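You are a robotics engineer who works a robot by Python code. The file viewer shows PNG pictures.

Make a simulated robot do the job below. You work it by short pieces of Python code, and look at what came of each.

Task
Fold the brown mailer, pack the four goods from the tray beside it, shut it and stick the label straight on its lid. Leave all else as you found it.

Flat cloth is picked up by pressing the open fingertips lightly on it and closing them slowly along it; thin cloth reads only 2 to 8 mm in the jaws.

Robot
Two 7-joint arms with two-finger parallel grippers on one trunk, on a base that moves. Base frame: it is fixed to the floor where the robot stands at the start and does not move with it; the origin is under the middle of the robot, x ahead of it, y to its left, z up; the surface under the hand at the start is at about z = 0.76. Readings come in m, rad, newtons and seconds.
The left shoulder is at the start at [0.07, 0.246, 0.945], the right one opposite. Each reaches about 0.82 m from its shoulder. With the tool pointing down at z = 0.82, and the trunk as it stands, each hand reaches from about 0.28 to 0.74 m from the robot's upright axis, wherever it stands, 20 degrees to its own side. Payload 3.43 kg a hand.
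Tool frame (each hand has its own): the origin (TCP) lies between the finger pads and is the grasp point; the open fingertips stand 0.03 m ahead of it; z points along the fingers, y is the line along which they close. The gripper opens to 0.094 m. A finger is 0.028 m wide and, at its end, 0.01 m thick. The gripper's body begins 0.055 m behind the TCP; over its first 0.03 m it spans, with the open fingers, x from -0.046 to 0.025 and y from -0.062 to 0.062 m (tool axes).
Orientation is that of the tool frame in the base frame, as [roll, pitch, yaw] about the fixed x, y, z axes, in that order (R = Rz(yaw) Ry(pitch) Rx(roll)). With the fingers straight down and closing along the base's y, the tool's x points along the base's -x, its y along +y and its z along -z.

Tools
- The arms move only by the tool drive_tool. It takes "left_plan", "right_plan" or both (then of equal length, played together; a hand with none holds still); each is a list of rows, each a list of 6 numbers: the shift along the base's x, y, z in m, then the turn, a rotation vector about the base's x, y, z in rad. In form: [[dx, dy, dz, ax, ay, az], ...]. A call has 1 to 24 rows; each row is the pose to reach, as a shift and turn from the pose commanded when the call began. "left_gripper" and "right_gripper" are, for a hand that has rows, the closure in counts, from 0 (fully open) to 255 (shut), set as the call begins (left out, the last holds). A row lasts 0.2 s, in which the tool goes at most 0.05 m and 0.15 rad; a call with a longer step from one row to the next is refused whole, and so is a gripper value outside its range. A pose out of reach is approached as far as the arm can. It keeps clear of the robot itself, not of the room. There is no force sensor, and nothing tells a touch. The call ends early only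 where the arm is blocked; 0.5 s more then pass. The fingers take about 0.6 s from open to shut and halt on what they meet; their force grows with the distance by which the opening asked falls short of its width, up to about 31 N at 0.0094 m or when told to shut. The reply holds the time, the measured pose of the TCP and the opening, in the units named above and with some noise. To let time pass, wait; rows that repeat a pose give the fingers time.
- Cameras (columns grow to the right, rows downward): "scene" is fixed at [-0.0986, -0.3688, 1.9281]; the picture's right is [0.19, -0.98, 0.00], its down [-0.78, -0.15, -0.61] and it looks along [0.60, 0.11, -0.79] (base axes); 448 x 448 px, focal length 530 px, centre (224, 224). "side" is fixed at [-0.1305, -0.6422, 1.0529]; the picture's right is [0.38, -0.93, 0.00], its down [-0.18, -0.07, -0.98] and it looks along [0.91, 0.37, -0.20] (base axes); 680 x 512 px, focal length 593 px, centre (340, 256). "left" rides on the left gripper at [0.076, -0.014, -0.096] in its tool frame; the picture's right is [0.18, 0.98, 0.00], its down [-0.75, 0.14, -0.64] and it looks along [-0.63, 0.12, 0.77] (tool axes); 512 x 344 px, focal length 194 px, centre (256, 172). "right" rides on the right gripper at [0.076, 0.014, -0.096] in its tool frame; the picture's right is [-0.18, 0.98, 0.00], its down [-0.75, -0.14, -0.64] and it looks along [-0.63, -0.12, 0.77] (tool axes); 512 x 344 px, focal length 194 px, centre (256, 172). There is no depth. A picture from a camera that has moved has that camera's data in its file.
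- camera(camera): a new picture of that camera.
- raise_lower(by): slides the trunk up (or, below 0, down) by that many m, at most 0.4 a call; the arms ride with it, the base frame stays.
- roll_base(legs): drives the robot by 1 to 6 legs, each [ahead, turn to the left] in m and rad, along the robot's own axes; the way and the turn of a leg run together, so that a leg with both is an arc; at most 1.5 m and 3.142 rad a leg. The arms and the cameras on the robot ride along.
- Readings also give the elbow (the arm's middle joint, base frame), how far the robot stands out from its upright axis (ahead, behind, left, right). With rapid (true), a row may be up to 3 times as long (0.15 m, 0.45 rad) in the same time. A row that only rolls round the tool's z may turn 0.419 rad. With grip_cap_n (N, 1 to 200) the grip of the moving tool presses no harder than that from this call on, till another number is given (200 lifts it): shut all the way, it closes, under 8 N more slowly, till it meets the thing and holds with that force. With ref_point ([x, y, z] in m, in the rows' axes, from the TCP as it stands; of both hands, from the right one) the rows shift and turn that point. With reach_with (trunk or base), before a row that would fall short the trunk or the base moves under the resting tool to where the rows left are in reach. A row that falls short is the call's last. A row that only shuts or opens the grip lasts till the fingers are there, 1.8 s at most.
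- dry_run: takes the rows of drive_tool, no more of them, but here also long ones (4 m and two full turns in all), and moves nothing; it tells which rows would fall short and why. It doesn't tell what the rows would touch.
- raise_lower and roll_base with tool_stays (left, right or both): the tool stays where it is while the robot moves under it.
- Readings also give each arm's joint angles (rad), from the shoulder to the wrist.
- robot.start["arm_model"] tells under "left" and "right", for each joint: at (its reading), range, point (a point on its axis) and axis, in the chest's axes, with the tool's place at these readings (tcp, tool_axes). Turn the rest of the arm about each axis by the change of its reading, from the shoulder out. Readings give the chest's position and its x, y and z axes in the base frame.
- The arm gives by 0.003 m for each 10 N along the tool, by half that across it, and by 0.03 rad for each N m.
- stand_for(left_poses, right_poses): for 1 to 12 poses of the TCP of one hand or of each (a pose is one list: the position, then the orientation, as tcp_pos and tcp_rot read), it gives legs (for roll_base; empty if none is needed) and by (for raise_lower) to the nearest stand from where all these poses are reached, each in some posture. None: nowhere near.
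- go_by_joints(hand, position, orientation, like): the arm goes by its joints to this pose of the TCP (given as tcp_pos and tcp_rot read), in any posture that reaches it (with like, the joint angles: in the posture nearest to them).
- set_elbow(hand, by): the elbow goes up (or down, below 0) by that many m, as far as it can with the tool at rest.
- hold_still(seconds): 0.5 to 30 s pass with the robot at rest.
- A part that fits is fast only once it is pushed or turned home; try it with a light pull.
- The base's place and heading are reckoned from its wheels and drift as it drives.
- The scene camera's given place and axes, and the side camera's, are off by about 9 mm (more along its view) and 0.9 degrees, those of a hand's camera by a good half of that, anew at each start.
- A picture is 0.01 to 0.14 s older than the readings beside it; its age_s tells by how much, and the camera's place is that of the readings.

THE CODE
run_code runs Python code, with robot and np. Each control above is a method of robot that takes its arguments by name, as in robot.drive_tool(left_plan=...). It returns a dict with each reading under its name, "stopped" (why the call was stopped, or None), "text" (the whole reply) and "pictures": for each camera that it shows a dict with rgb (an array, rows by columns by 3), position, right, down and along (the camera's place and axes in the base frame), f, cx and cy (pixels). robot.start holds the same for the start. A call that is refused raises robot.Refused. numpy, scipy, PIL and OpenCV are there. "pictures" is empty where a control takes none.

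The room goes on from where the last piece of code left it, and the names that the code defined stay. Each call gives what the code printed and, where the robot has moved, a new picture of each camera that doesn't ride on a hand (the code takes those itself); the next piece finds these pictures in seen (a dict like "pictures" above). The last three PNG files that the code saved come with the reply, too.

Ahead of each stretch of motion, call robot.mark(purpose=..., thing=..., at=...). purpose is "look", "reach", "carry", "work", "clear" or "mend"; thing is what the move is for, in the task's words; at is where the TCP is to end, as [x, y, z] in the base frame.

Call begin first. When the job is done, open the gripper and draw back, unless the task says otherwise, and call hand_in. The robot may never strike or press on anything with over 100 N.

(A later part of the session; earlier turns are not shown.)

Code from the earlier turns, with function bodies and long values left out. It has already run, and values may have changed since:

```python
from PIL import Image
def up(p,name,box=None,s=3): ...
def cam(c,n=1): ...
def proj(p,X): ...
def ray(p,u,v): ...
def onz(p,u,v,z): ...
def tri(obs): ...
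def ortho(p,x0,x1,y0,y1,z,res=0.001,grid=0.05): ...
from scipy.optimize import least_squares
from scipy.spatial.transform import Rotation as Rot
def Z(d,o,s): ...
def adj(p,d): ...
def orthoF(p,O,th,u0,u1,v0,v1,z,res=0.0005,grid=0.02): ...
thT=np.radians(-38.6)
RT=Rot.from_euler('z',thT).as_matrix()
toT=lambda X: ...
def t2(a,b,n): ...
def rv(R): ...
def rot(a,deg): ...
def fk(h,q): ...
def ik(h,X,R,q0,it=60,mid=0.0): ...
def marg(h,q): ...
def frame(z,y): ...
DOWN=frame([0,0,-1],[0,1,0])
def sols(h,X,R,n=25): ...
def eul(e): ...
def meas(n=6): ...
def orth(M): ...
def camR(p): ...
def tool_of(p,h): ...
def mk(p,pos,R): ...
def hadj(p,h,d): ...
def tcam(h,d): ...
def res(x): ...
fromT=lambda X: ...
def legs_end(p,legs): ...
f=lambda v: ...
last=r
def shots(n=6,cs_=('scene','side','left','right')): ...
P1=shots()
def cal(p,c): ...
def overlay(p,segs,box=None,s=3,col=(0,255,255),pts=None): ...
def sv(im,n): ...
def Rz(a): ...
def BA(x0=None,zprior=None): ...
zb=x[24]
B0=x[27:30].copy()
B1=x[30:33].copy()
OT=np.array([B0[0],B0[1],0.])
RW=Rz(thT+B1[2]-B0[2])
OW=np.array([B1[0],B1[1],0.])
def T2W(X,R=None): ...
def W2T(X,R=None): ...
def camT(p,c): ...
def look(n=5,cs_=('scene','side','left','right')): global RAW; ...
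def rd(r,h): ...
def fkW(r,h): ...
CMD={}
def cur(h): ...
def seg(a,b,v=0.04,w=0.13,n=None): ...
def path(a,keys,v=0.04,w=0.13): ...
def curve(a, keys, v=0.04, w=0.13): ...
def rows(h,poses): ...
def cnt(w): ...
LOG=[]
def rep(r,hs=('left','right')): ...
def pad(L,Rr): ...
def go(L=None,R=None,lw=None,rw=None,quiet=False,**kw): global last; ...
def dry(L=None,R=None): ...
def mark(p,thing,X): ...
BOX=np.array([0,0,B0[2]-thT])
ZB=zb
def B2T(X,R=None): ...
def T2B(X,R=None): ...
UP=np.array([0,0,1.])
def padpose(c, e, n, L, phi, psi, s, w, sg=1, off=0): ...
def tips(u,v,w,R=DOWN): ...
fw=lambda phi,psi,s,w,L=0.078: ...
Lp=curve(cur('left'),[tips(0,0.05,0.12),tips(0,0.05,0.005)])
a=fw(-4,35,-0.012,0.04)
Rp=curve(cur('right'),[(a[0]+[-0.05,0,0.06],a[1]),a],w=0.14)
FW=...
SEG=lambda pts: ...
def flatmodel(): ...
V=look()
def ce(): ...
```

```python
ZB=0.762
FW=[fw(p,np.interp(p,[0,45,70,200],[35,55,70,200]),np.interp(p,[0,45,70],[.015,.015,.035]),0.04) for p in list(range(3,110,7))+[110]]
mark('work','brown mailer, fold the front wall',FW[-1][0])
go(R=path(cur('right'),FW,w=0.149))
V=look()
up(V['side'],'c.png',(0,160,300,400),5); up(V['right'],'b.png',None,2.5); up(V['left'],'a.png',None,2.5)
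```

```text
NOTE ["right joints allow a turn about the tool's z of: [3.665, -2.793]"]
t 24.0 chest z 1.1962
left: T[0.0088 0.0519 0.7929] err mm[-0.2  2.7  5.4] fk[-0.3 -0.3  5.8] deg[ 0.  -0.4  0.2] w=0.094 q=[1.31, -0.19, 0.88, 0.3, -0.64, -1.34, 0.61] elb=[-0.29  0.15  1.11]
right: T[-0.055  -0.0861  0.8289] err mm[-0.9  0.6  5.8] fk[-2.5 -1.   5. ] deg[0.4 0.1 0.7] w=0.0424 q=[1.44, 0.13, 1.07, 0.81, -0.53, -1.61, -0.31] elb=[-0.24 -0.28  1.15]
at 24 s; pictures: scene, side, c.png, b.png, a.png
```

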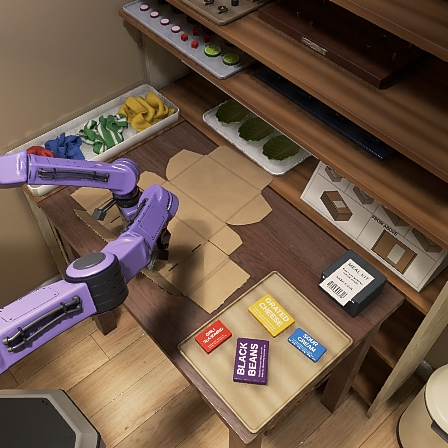

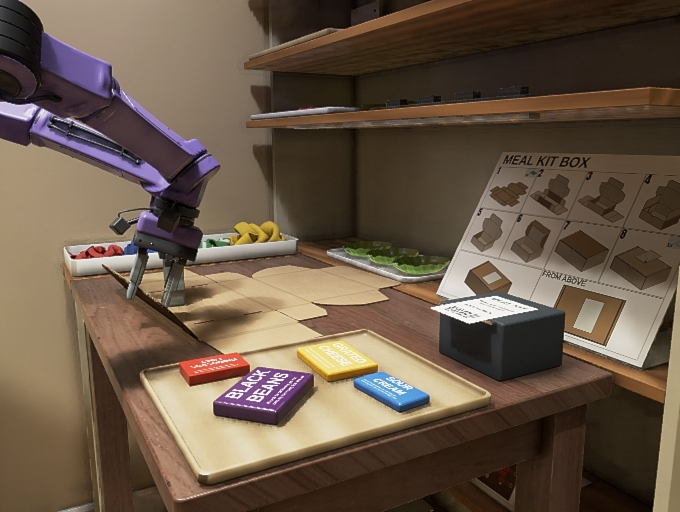

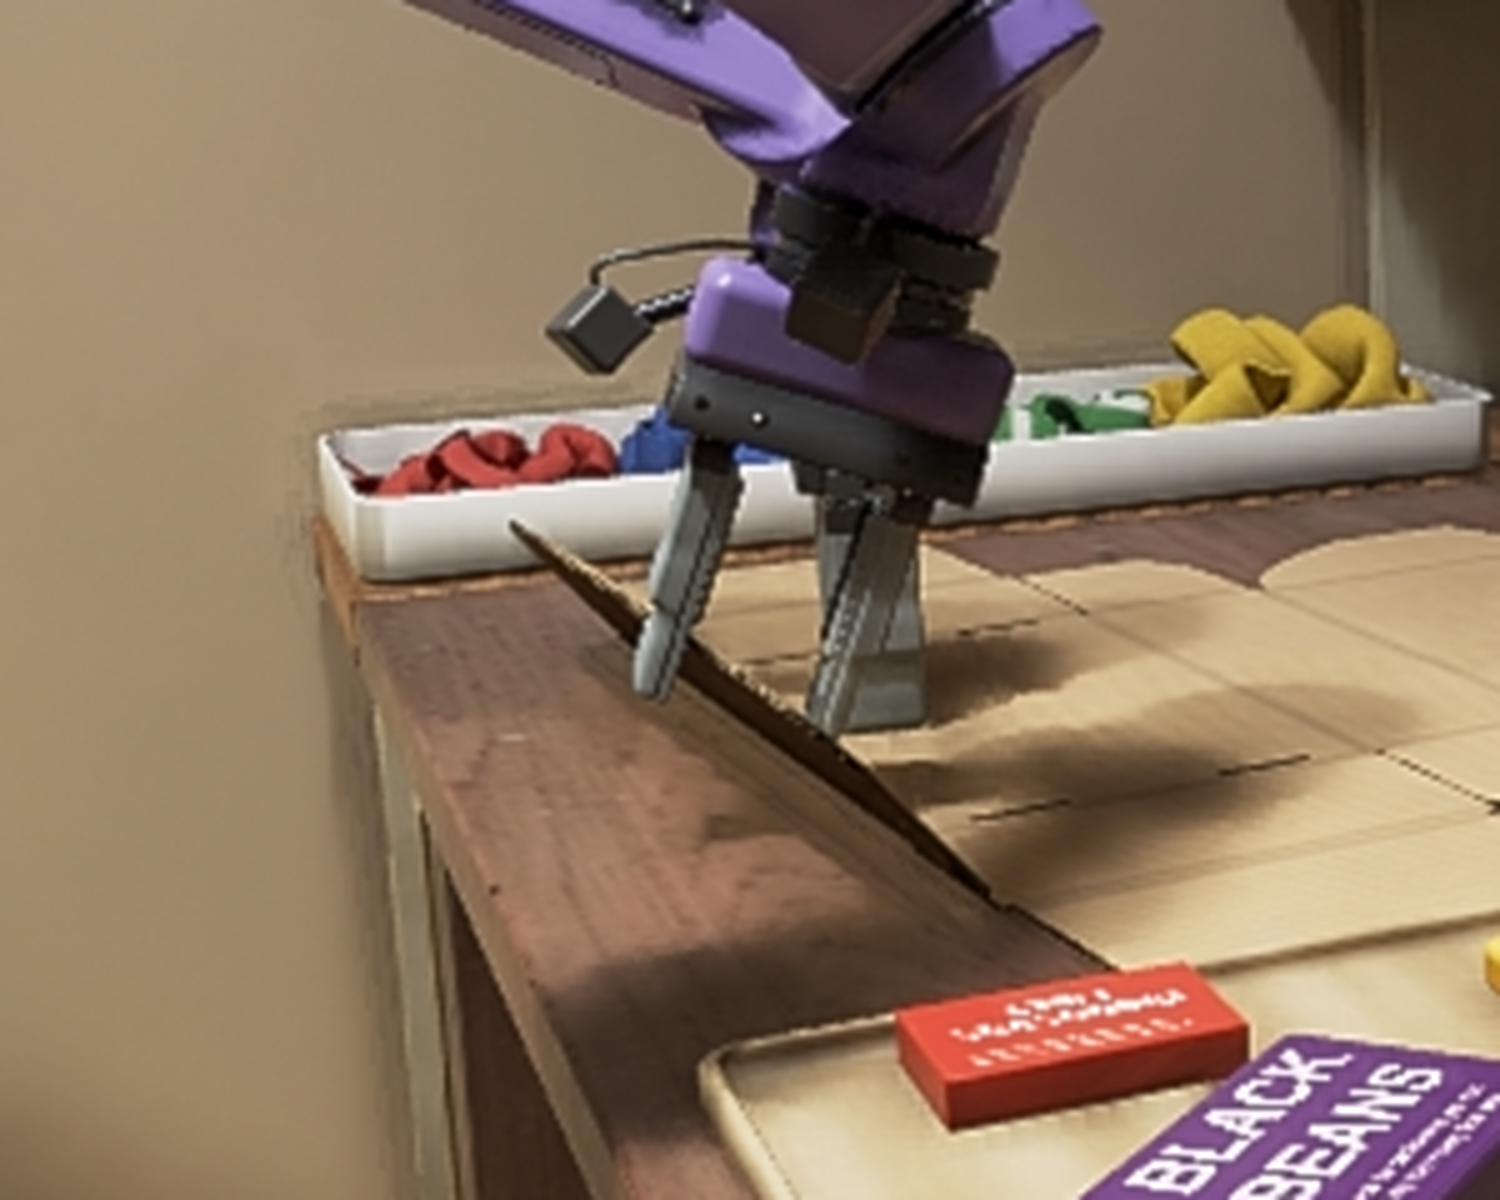

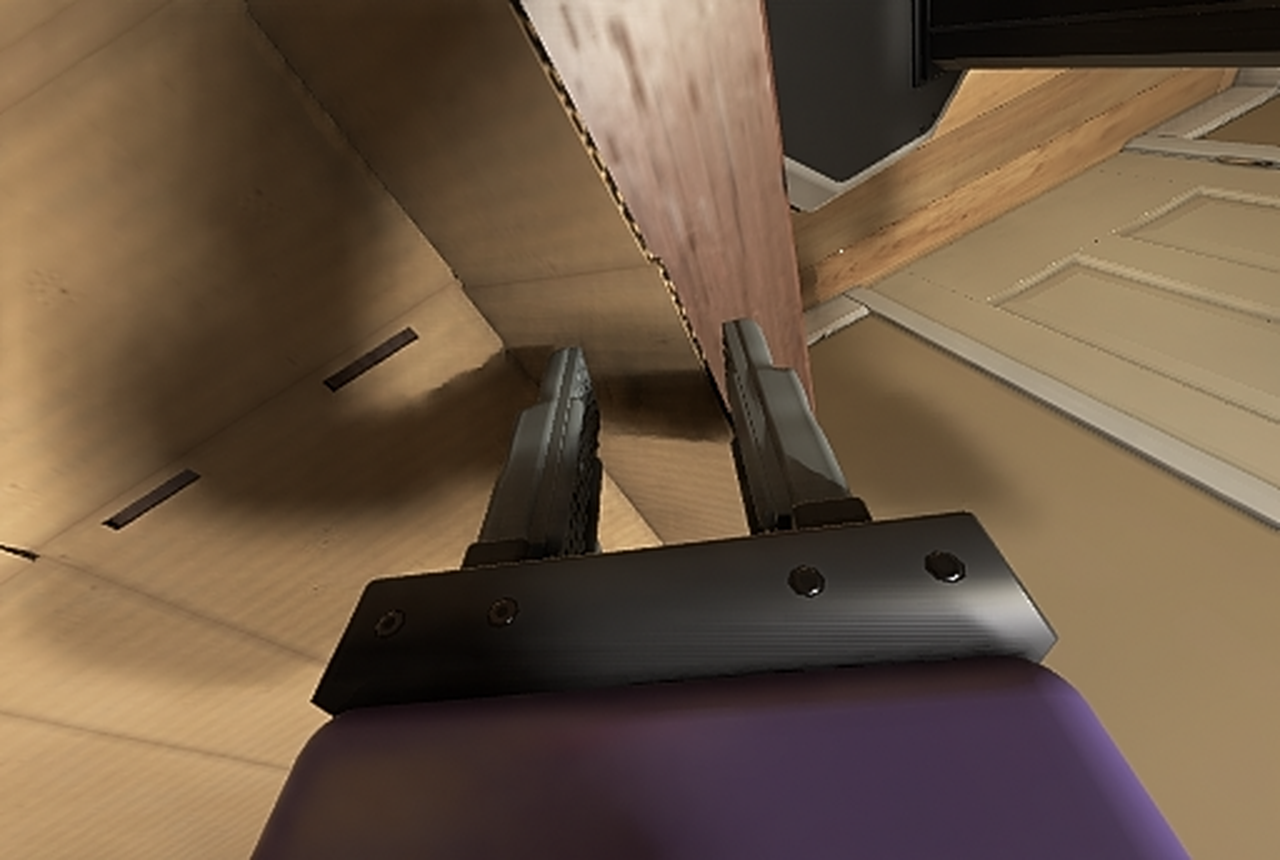

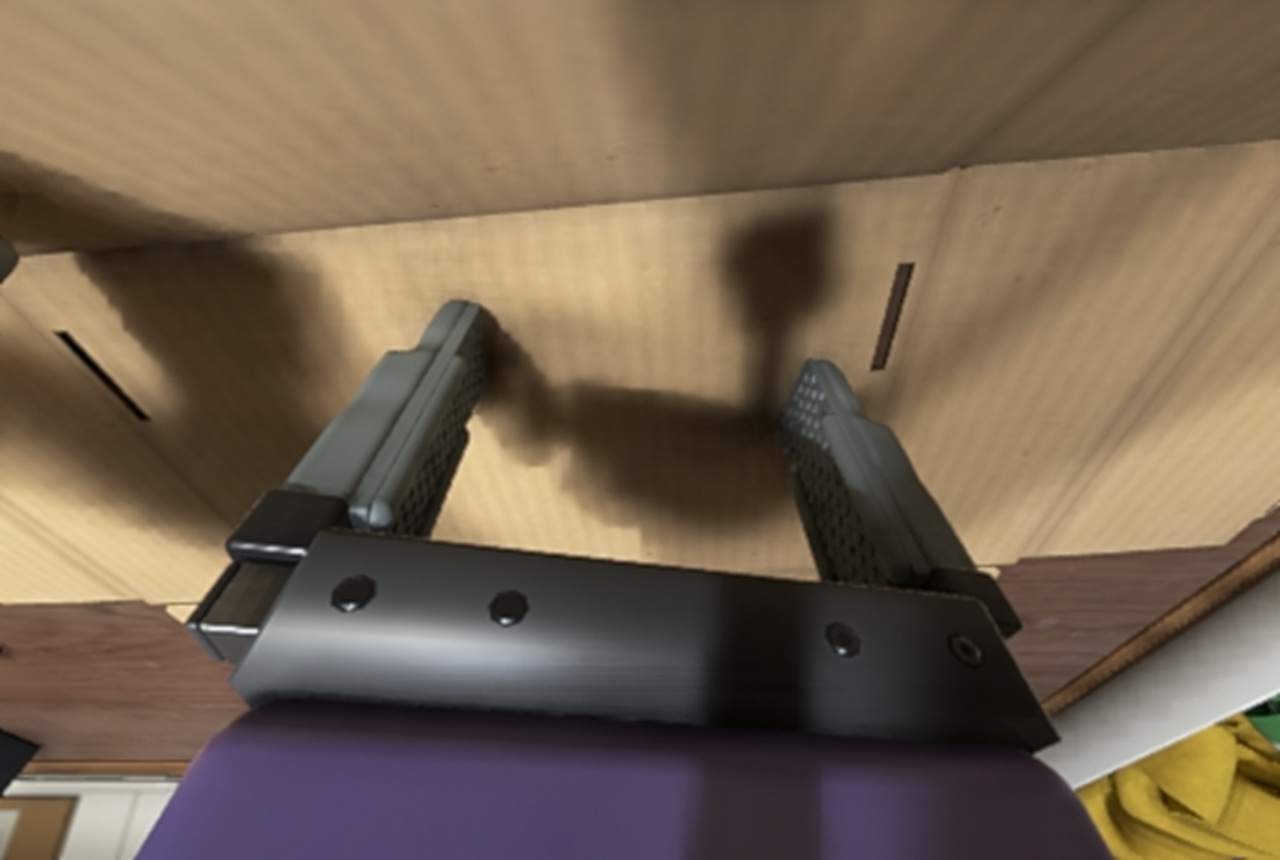

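```python
# jointed model in flat coordinates (mm): panel -> parent, hinge point, outward direction, outline
def mir(L,su,sv_): return [(u*su,v*sv_) for u,v in L]
EAR=[(83,121.8),(83,198.4),(141.8,198.4),(153.7,174),(157,121.8)]
PAN={'base':(None,None,None,[(-80.5,-124),(-80.5,124),(80.5,124),(80.5,-124),(-80.5,-124)]),
 'F':('base',(-80.5,0),(-1,0),[(-80.5,-121.8),(-158.7,-121.8),(-158.7,121.8),(-80.5,121.8)]),
 'K':('base',(80.5,0),(1,0),[(80.5,-121.8),(160.5,-121.8),(160.5,121.8),(80.5,121.8)]),
 'lid':('K',(160.5,0),(1,0),[(160.5,-113.5),(317,-113.5),(317,113.5),(160.5,113.5)]),
 'tuck':('lid',(317,0),(1,0),[(317,-110.5),(372,-110),(385,-104),(390,-92),(390,92),(385,104),(372,110),(317,110.5)])}
for n,g in(('L',1),('R',-1)):
    PAN['eF'+n]=('F',(0,121.8*g),(0,g),mir(EAR,-1,g)); PAN['eK'+n]=('K',(0,121.8*g),(0,g),mir(EAR,1,g))
    PAN['d'+n]=('lid',(0,113.5*g),(0,g),mir([(161,113.5),(166,131),(182,151),(203,168),(230,182),(287.6,182),(312,113.5)],1,g))
    PAN['o'+n]=('base',(0,124*g),(0,g),mir([(-81,124),(-81,203),(81,203),(81,124)],1,g))
    PAN['b'+n]=('o'+n,(0,203*g),(0,g),mir([(-79,203),(-79,209),(79,209),(79,203)],1,g))
    PAN['i'+n]=('b'+n,(0,209*g),(0,g),mir([(-78,209),(-75.5,284.5),(-58,284.5),(-57,287),(-29,287),(-28,284.5),(28,284.5),(29,287),(57,287),(58,284.5),(75.5,284.5),(78,209)],1,g))
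ANG={k:0. for k in PAN if k!='base'}
def ptf(k,A):
    if k=='base': return np.eye(3),np.zeros(3)
    par,c,e,_=PAN[k]; R0,t0=ptf(par,A); c=np.r_[np.array(c)/1000,-0.00075]; R=rot(np.cross([*e,0],UP),A[k])
    return R0@R,R0@(c-R@c)+t0
def mp(k,uv,A=None,box=None):
    A=A or ANG; box=BOX if box is None else box; R,t=ptf(k,A); uv=np.atleast_2d(uv)/1000
    X=(np.c_[uv,np.zeros(len(uv))]@R.T+t)@Rz(box[2]).T+[box[0],box[1],ZB]
    return X
def model(A=None,box=None,only=None):
    S=[mp(k,PAN[k][3],A,box) for k in PAN if only is None or k in only]
    for g in(1,-1):
        for su in(1,-1): S.append(mp('base',[(59.3*su,118.7*g),(26.8*su,118.7*g)],A,box))
    return S
FT={'s1':('base',(-59.3,-118.7)),'s2':('base',(-26.8,-118.7)),'s3':('base',(26.8,-118.7)),'s4':('base',(59.3,-118.7)),'l1':('base',(-59.3,118.7)),'l2':('base',(-26.8,118.7)),'l3':('base',(26.8,118.7)),'l4':('base',(59.3,118.7))}
def fit(obs,free=(),pose=True):
    # obs: (camera, feature, (u,v))
    def unp(x):
        A=dict(ANG); A.update(zip(free,x[3:])); return A,(np.array(x[:3]) if pose else BOX)
    def res(x):
        A,b=unp(x); return np.concatenate([proj(p,mp(*(FT[f] if isinstance(f,str) else f),A,b)[0])-uv for p,f,uv in obs])
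    s=least_squares(res,np.r_[BOX,[ANG[k] for k in free]],x_scale=np.r_[.001,.001,.01,np.ones(len(free))],loss='soft_l1')
    A,b=unp(s.x); ANG.update(A); BOX[:]=b
    print('BOX',BOX[:2].round(4),np.degrees(BOX[2]).round(2),{k:round(ANG[k],1) for k in free},'res',s.fun.round(1).tolist())
def ob(p,d,o=(0,0),s=1): return [(p,f,np.array(o)+np.array(uv)/s) for f,uv in d.items()]
ANG['F']=45
fit(ob(V['right'],{'s1':(412,332),'s2':(329,387),'s3':(194,474),'s4':(109,525),('F',(-158.7,-121.8)):(657,260)},s=2.5)+ob(V['left'],{'l1':(906,263),'l2':(879,369),'s1':(62,332),'s2':(145,419)},s=2.5),free=['F'])
sv(overlay(V['scene'],model(),(50,100,350,340),5),'a.png'); up(V['scene'],'b.png',(180,90,330,240),8); sv(overlay(V['side'],model(),(60,200,480,400),3.5),'c.png')
```

```text
BOX [0.045  0.0055] 5.01 {'F': np.float64(49.0)} res [-1.3, 1.2, -1.9, 0.6, -3.5, 0.9, -3.1, 1.7, 2.3, 0.8, 2.8, -0.4, 1.5, 0.1, -4.7, -1.6, -3.5, -0.5]
at 24 s; pictures: a.png, b.png, c.png
```

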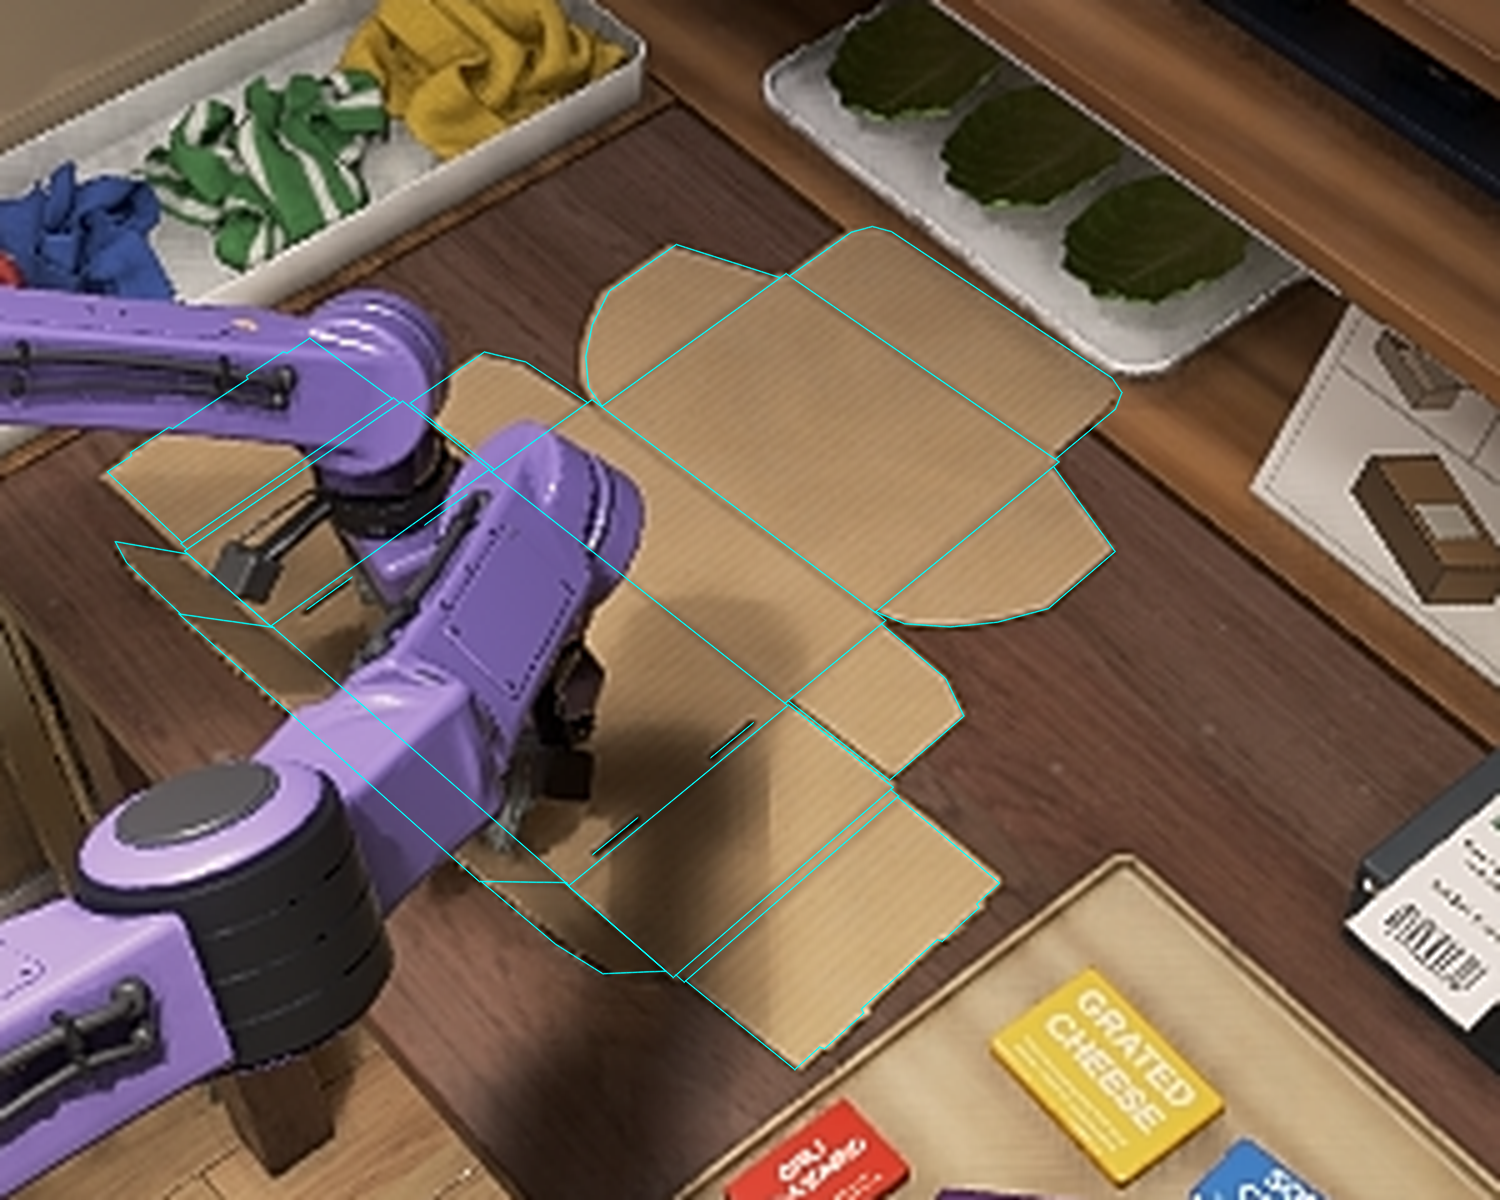

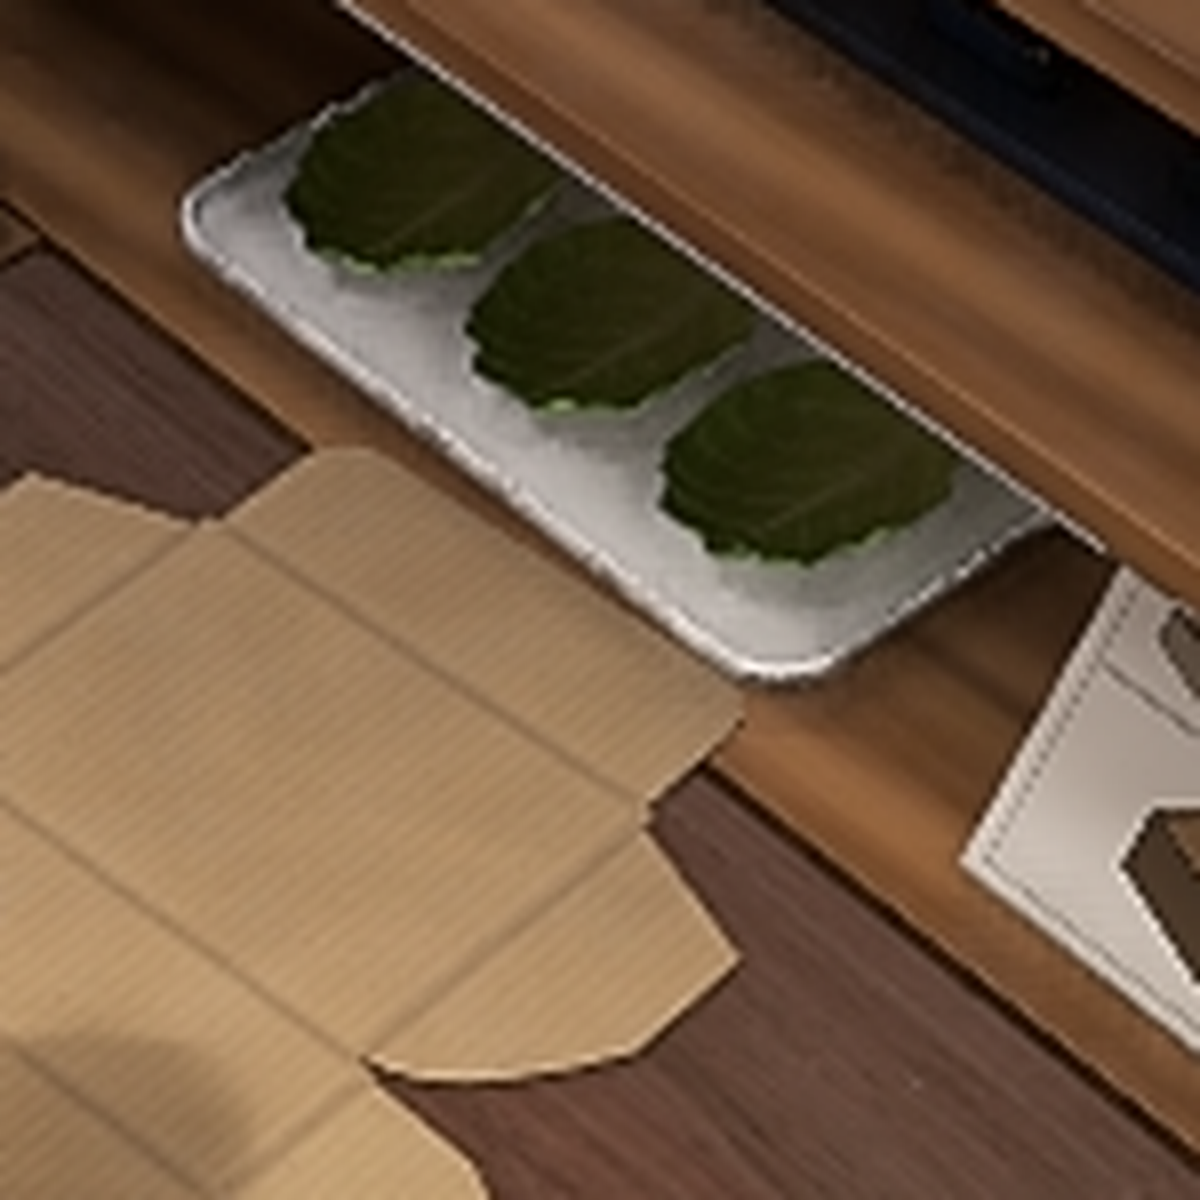

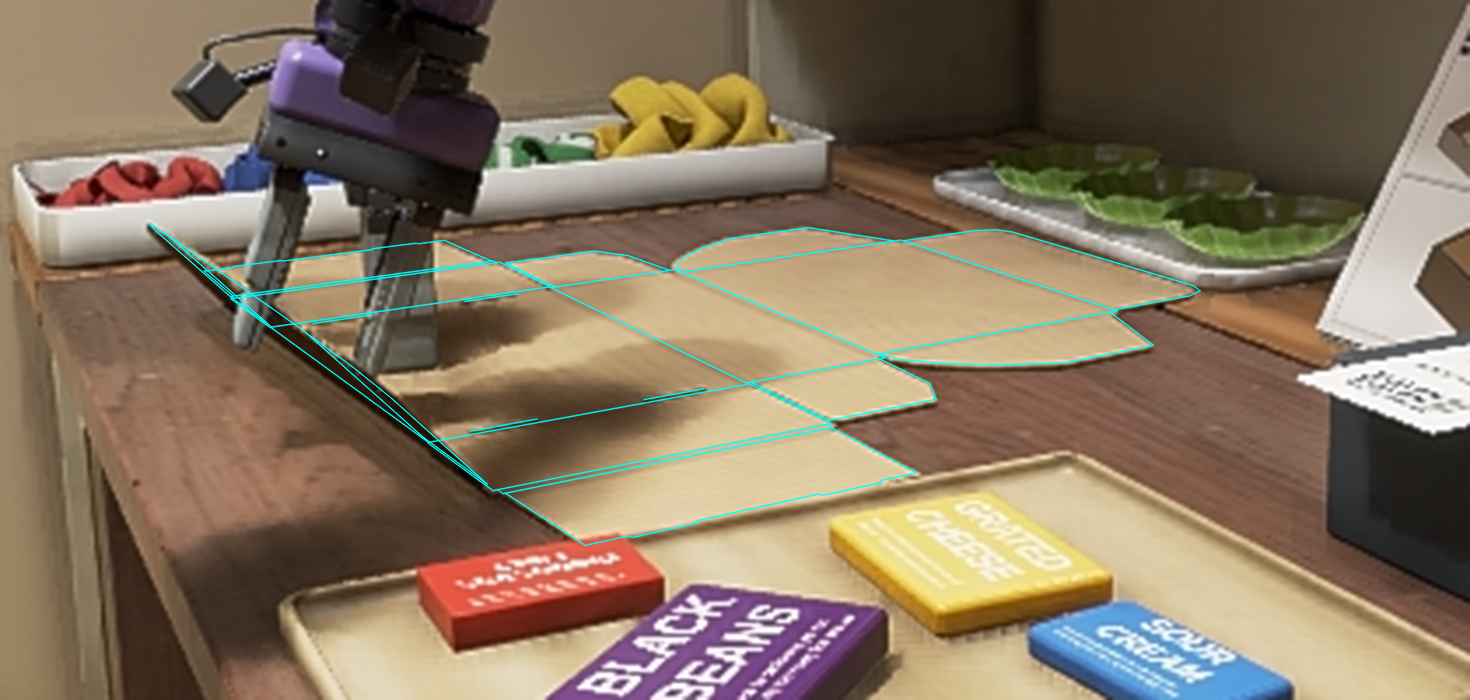

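```python
a_=P1['scene']['rgb'][100:180,195:320].astype(int); b_=V['scene']['rgb'][100:180,195:320].astype(int)
Image.fromarray(np.clip(np.abs(a_-b_)*4,0,255).astype(np.uint8)).resize((1000,640)).save('a.png')
def pinchF(phi,s,v=-0.08): return padpose([-0.0805,v,-0.00075],[-1,0,0],UP,0.078,phi,phi,s,0,sg=-1)
def edge_in_tool(pose,phi):
    A=dict(ANG);A['F']=phi; E=mp('F',[(-158.7,-80)],A)[0]; return (pose[1].T@(E-pose[0])*1000).round(1)
tg_=pinchF(37,0.014)
mid=padpose([-0.0805,-0.082,-0.00075],[-1,0,0],UP,0.078,46,85,0.014,0.05,sg=-1)
Rp=path(cur('right'),[mid,tg_],v=0.02,w=0.14)
for p_ in [cur('right')]+Rp: print(edge_in_tool(p_,49),edge_in_tool(p_,35),(T2B(p_[0]+p_[1]@[0,0.035,0.03])*1000).round(0),(T2B(p_[0]+p_[1]@[0,-0.035,0.03])*1000).round(0))
dry(R=Rp)
```

```text
[ 3.4 22.1 10.5] [ 6.8 29.  28. ] [-148.  -72.   45.] [-85. -89.  21.]
[ 1.9 21.5 10.8] [ 4.6 30.4 27.5] [-148.  -74.   43.] [-82. -88.  27.]
[ 0.5 21.1 11.4] [ 2.5 31.9 26.9] [-147.  -77.   42.] [-78. -86.  33.]
[-0.8 21.  12.1] [ 0.3 33.6 26.4] [-146.  -80.   41.] [-76. -84.  40.]
[-2.  21.3 12.9] [-2.  35.3 25.8] [-143.  -82.   41.] [-74. -82.  47.]
[-1.7 15.   8.6] [-1.7 30.7 19.4] [-146.  -82.   33.] [-78. -82.  49.]
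[-1.3  8.1  6.4] [-1.3 25.1 14.8] [-148.  -81.   27.] [-83. -81.  52.]
[-1.   1.   6.2] [-1.  19.1 12.2] [-149.  -81.   21.] [-88. -81.  55.]
[-0.7 -5.8  8.1] [-0.7 12.9 11.5] [-151.  -81.   17.] [-95. -81.  59.]
[ -0.3 -12.   12. ] [-0.3  7.1 12.8] [-152.  -80.   13.] [-102.  -80.   62.]
[ -0.  -17.   17.7] [ 0.   2.  15.8] [-153.  -80.   10.] [-111.  -80.   66.]
10 rows: every row is in reach
at 24 s; pictures: scene, side, a.png
```

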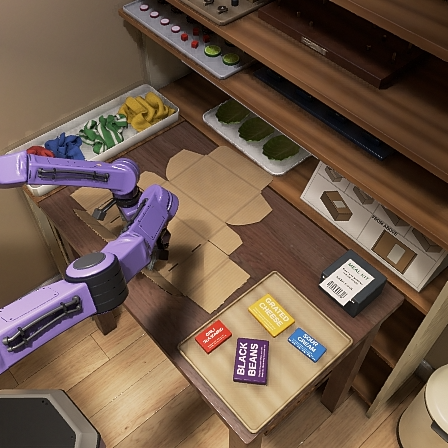

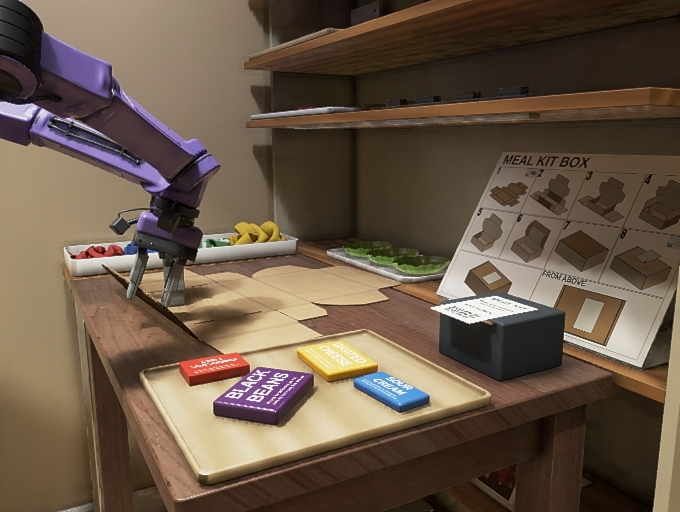

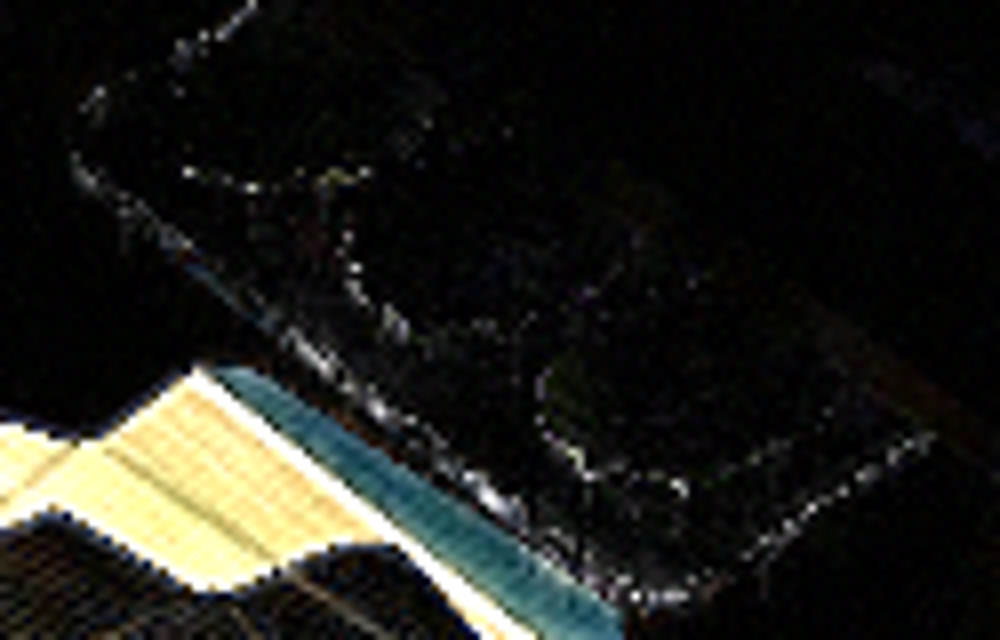

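```python
mark('mend','brown mailer, front wall',tg_[0])
go(R=Rp,rw=0.05)
V=look()
sv(overlay(V['side'],model(),(0,180,300,380),5),'c.png'); sv(overlay(V['right'],model(),None,2.5),'b.png')
```

```text
NOTE ["right joints allow a turn about the tool's z of: [2.618, -2.094]"]
t 26.4 chest z 1.1969
left: T[0.0089 0.0519 0.7928] err mm[-0.1  2.7  5.3] fk[0.1 3.8 5.4] deg[-0.  -0.1  0.2] w=0.094 q=[1.31, -0.19, 0.86, 0.3, -0.62, -1.35, 0.61] elb=[-0.29  0.15  1.11]
right: T[-0.1026 -0.0874  0.8179] err mm[0.4 0.4 0.1] fk[0.3 2.2 1.1] deg[-0.1  0.  -0.1] w=0.0502 q=[1.6, 0.28, 0.71, 1.87, -2.5, -1.4, 1.14] elb=[-0.23 -0.32  1.18]
at 26 s; pictures: scene, side, c.png, b.png
```

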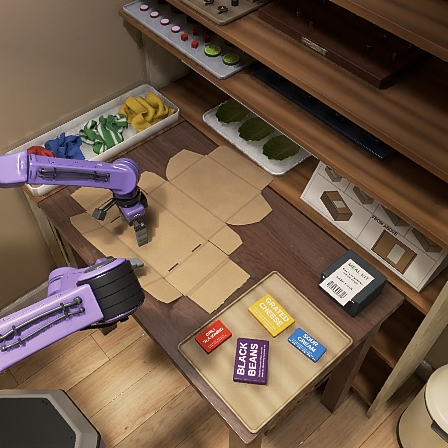

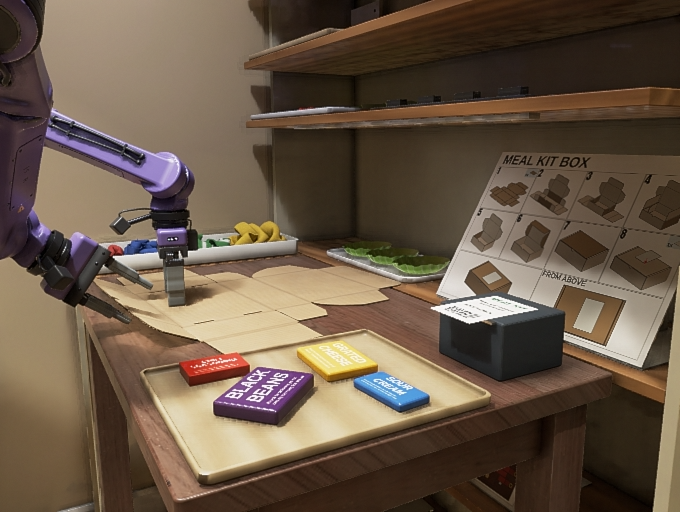

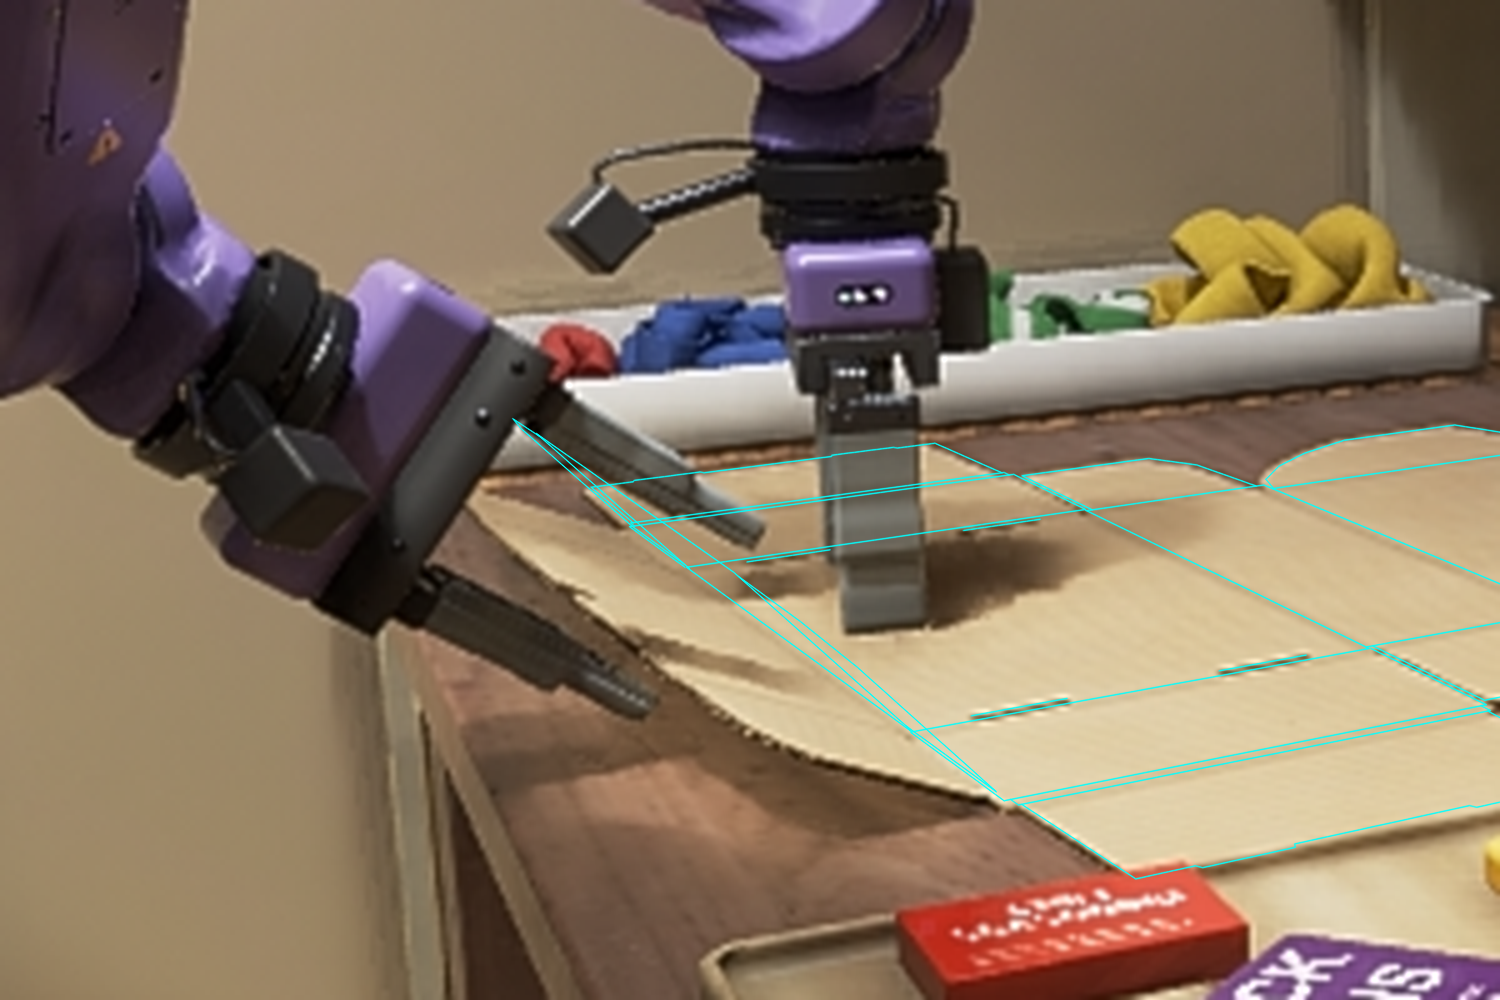

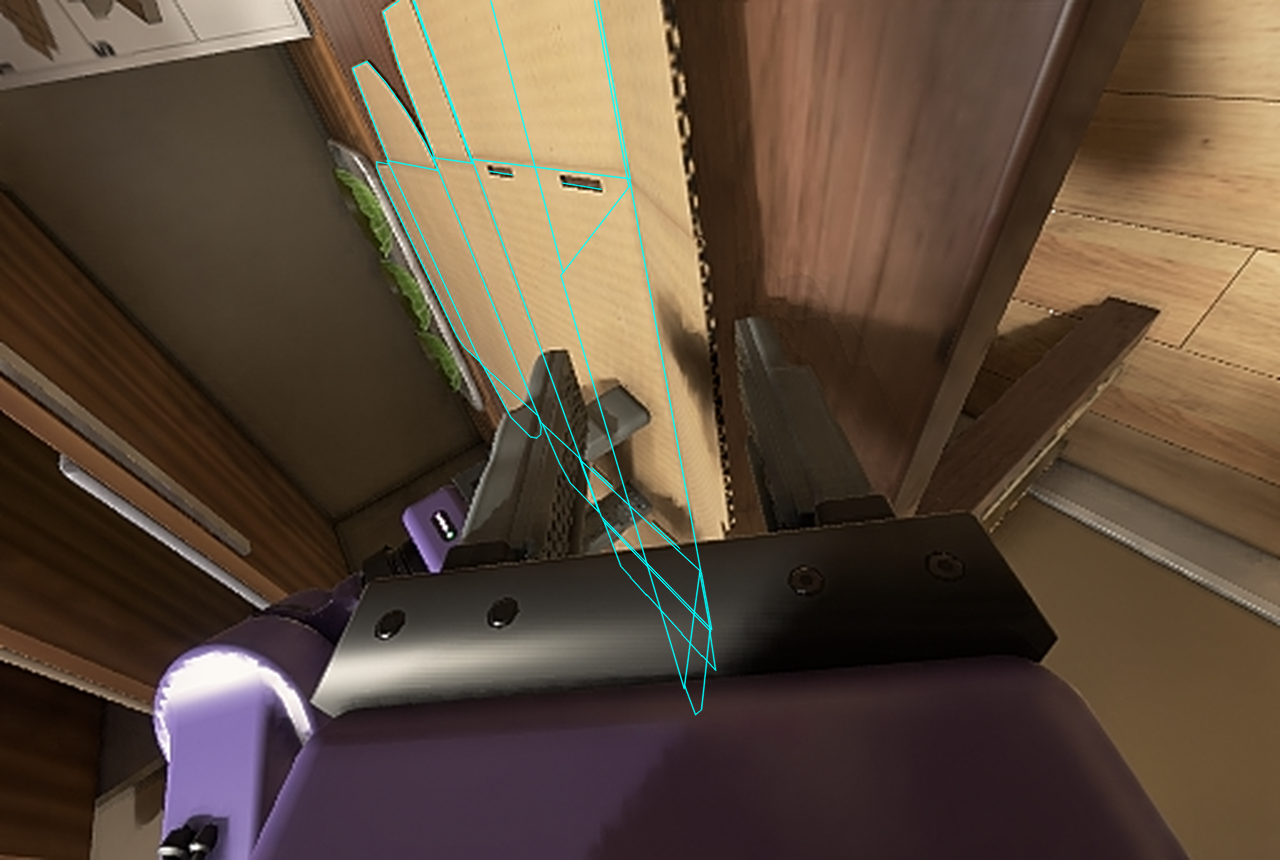

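```python
fit(ob(V['right'],{'s1':(601,186),'s2':(562,180),'s3':(513,172),'s4':(488,169),('F',(-158.7,-121.8)):(693,237)},s=2.5),free=['F'],pose=False)
g=pinchF(38,0.024)
mark('reach','brown mailer, front wall',g[0])
go(R=seg(cur('right'),g,n=1),quiet=True)
Lup=(cur('left')[0]+[-0.04,0.09,0.13],cur('left')[1])
Lp=curve(cur('left'),[(cur('left')[0]+[0,0,0.11],cur('left')[1]),Lup])
go([cur('left')]*3+Lp,[g]*3,rw=0.0)
V=look(); ANG['F']=38
sv(overlay(V['side'],model(),(0,180,300,380),5),'c.png'); sv(overlay(V['right'],model(),None,2.5),'b.png')
```

```text
BOX [0.045  0.0055] 5.01 {'F': np.float64(24.6)} res [0.0, 1.2, -0.1, 1.0, -0.3, 1.0, 0.3, 0.7, 0.3, 5.5]
NOTE ["right joints allow a turn about the tool's z of: [2.618, -2.094]"]
NOTE ["left joints allow a turn about the tool's z of: [4.014, -2.967]", "right joints allow a turn about the tool's z of: [2.618, -2.094]"]
t 30.1 chest z 1.1939
left: T[-0.0296  0.1409  0.917 ] err mm[ 1.4  1.7 -0.5] fk[ 0.5  1.1 -0.1] deg[ 0.  -0.1  0. ] w=0.0941 q=[1.89, 0.3, 0.77, 1.28, -0.67, -1.23, 0.79] elb=[-0.29  0.29  1.27]
right: T[-0.0938 -0.0854  0.8137] err mm[0.4 1.6 0.7] fk[0.3 2.  1.7] deg[ 0.2 -0.4 -0.1] w=0.0024 q=[1.6, 0.27, 0.71, 1.84, -2.49, -1.36, 1.12] elb=[-0.24 -0.32  1.18]
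at 30 s; pictures: scene, side, c.png, b.png
```

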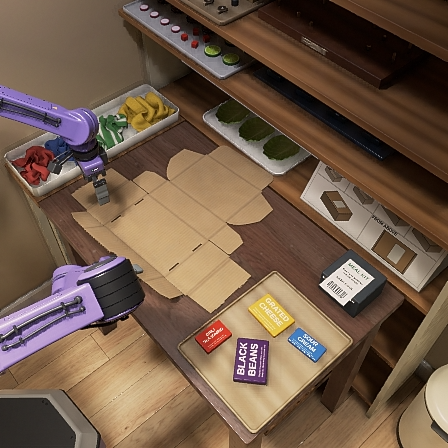

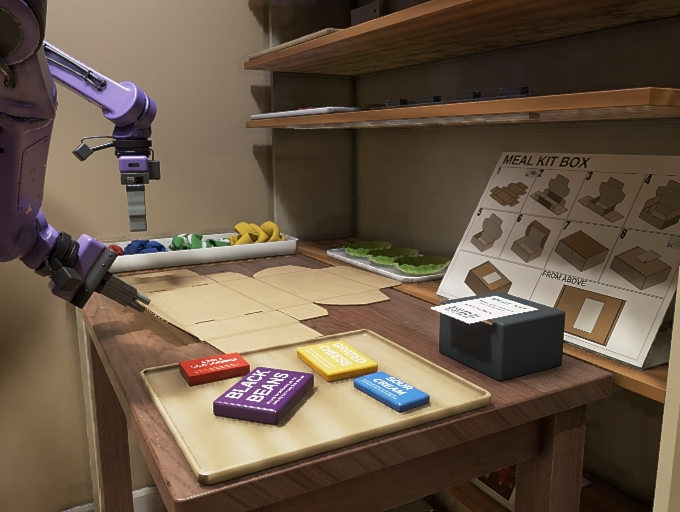

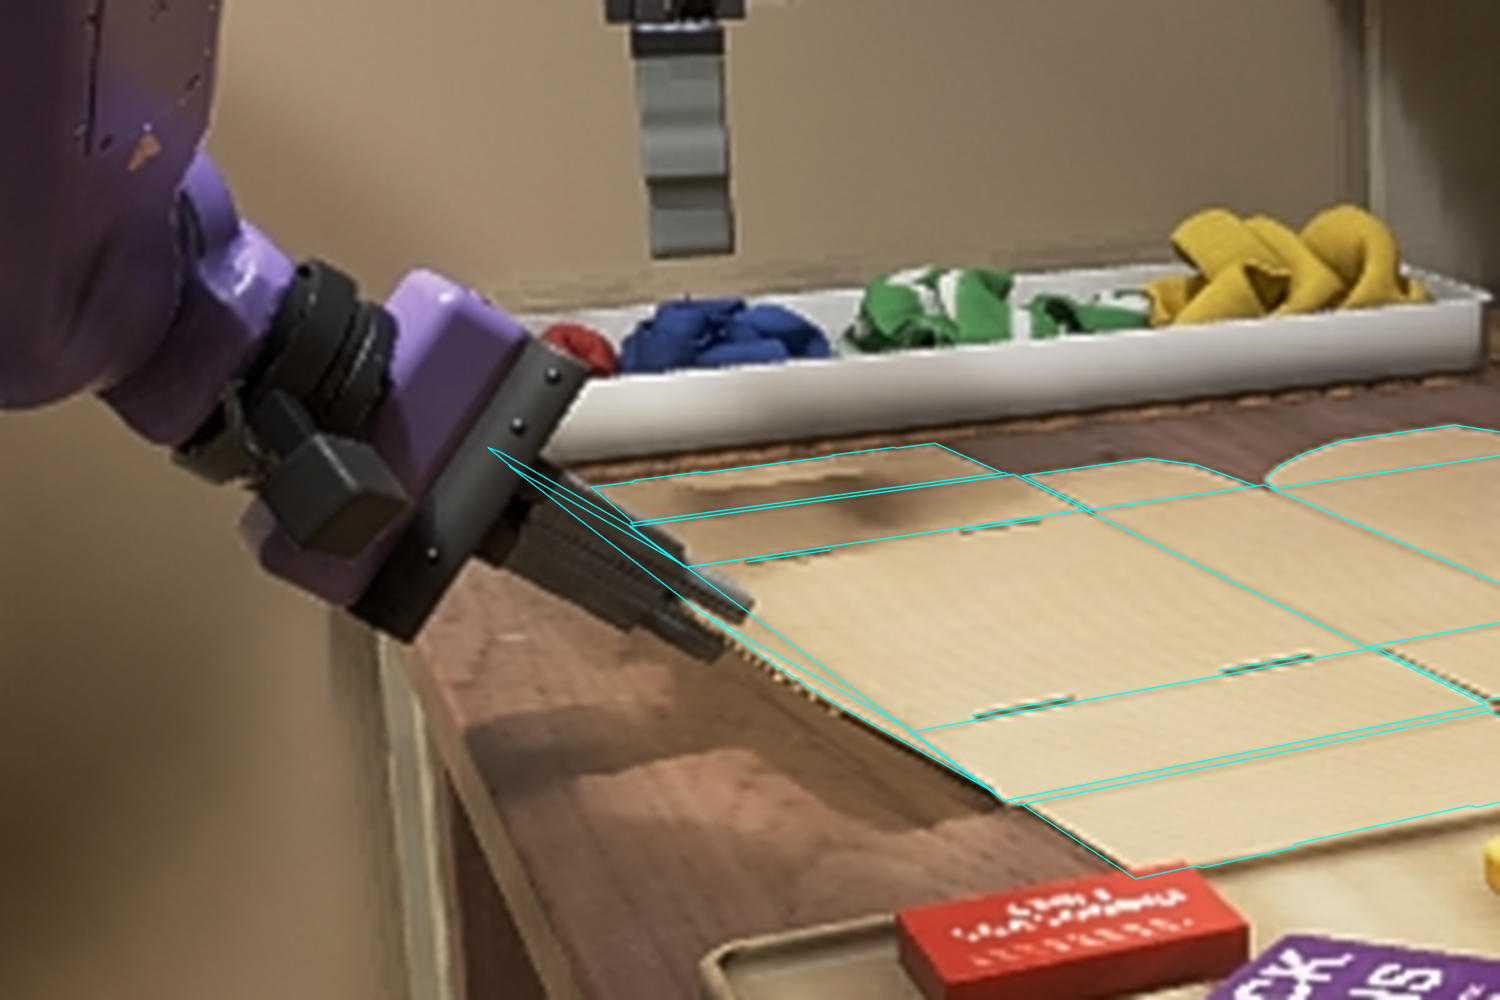

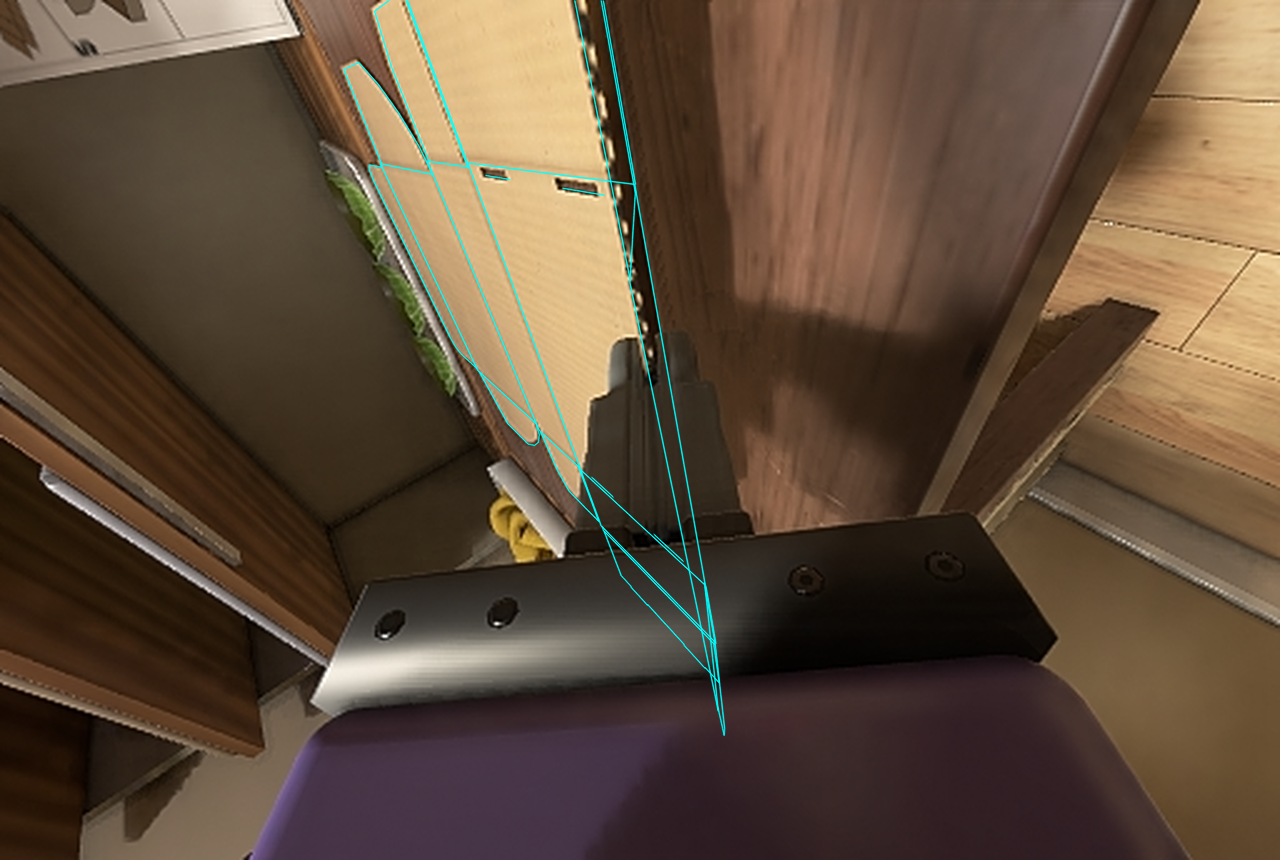

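```python
b0=BOX.copy(); b1=np.array([-0.11,0.02,0.0]); Rp=[]
for k in range(1,15):
    f=min(1,k/10); BOX[:]=b0+(b1-b0)*(f*f*(3-2*f)); X,R=pinchF(38+80*k/14,0.024); Rp.append((X+[0,0,0.0005],R))
if 'every row' in dry(R=Rp):
    mark('work','brown mailer, fold the front wall',Rp[-1][0])
    go(R=Rp); V=look(); ANG['F']=118
    sv(overlay(V['side'],model(),(0,180,300,400),5),'c.png'); sv(overlay(V['right'],model(),None,2.5),'b.png'); sv(overlay(V['left'],model(),None,2.5),'a.png')
```

```text
14 rows: every row is in reach
NOTE ["right joints allow a turn about the tool's z of: [3.84, -3.491]"]
t 33.3 chest z 1.1976
left: T[-0.0294  0.1411  0.9168] err mm[ 1.6  1.9 -0.7] fk[0.6 2.8 0.3] deg[ 0.  -0.1  0. ] w=0.0941 q=[1.88, 0.3, 0.77, 1.27, -0.67, -1.22, 0.79] elb=[-0.28  0.29  1.26]
right: T[-0.1493 -0.0599  0.8378] err mm[1.7 0.1 1.9] fk[0.3 1.4 2.1] deg[0.2 0.1 0. ] w=0.0024 q=[1.53, 0.2, 1.03, 1.2, -0.5, -1.59, -0.24] elb=[-0.24 -0.3   1.17]
at 33 s; pictures: scene, side, c.png, b.png, a.png
```

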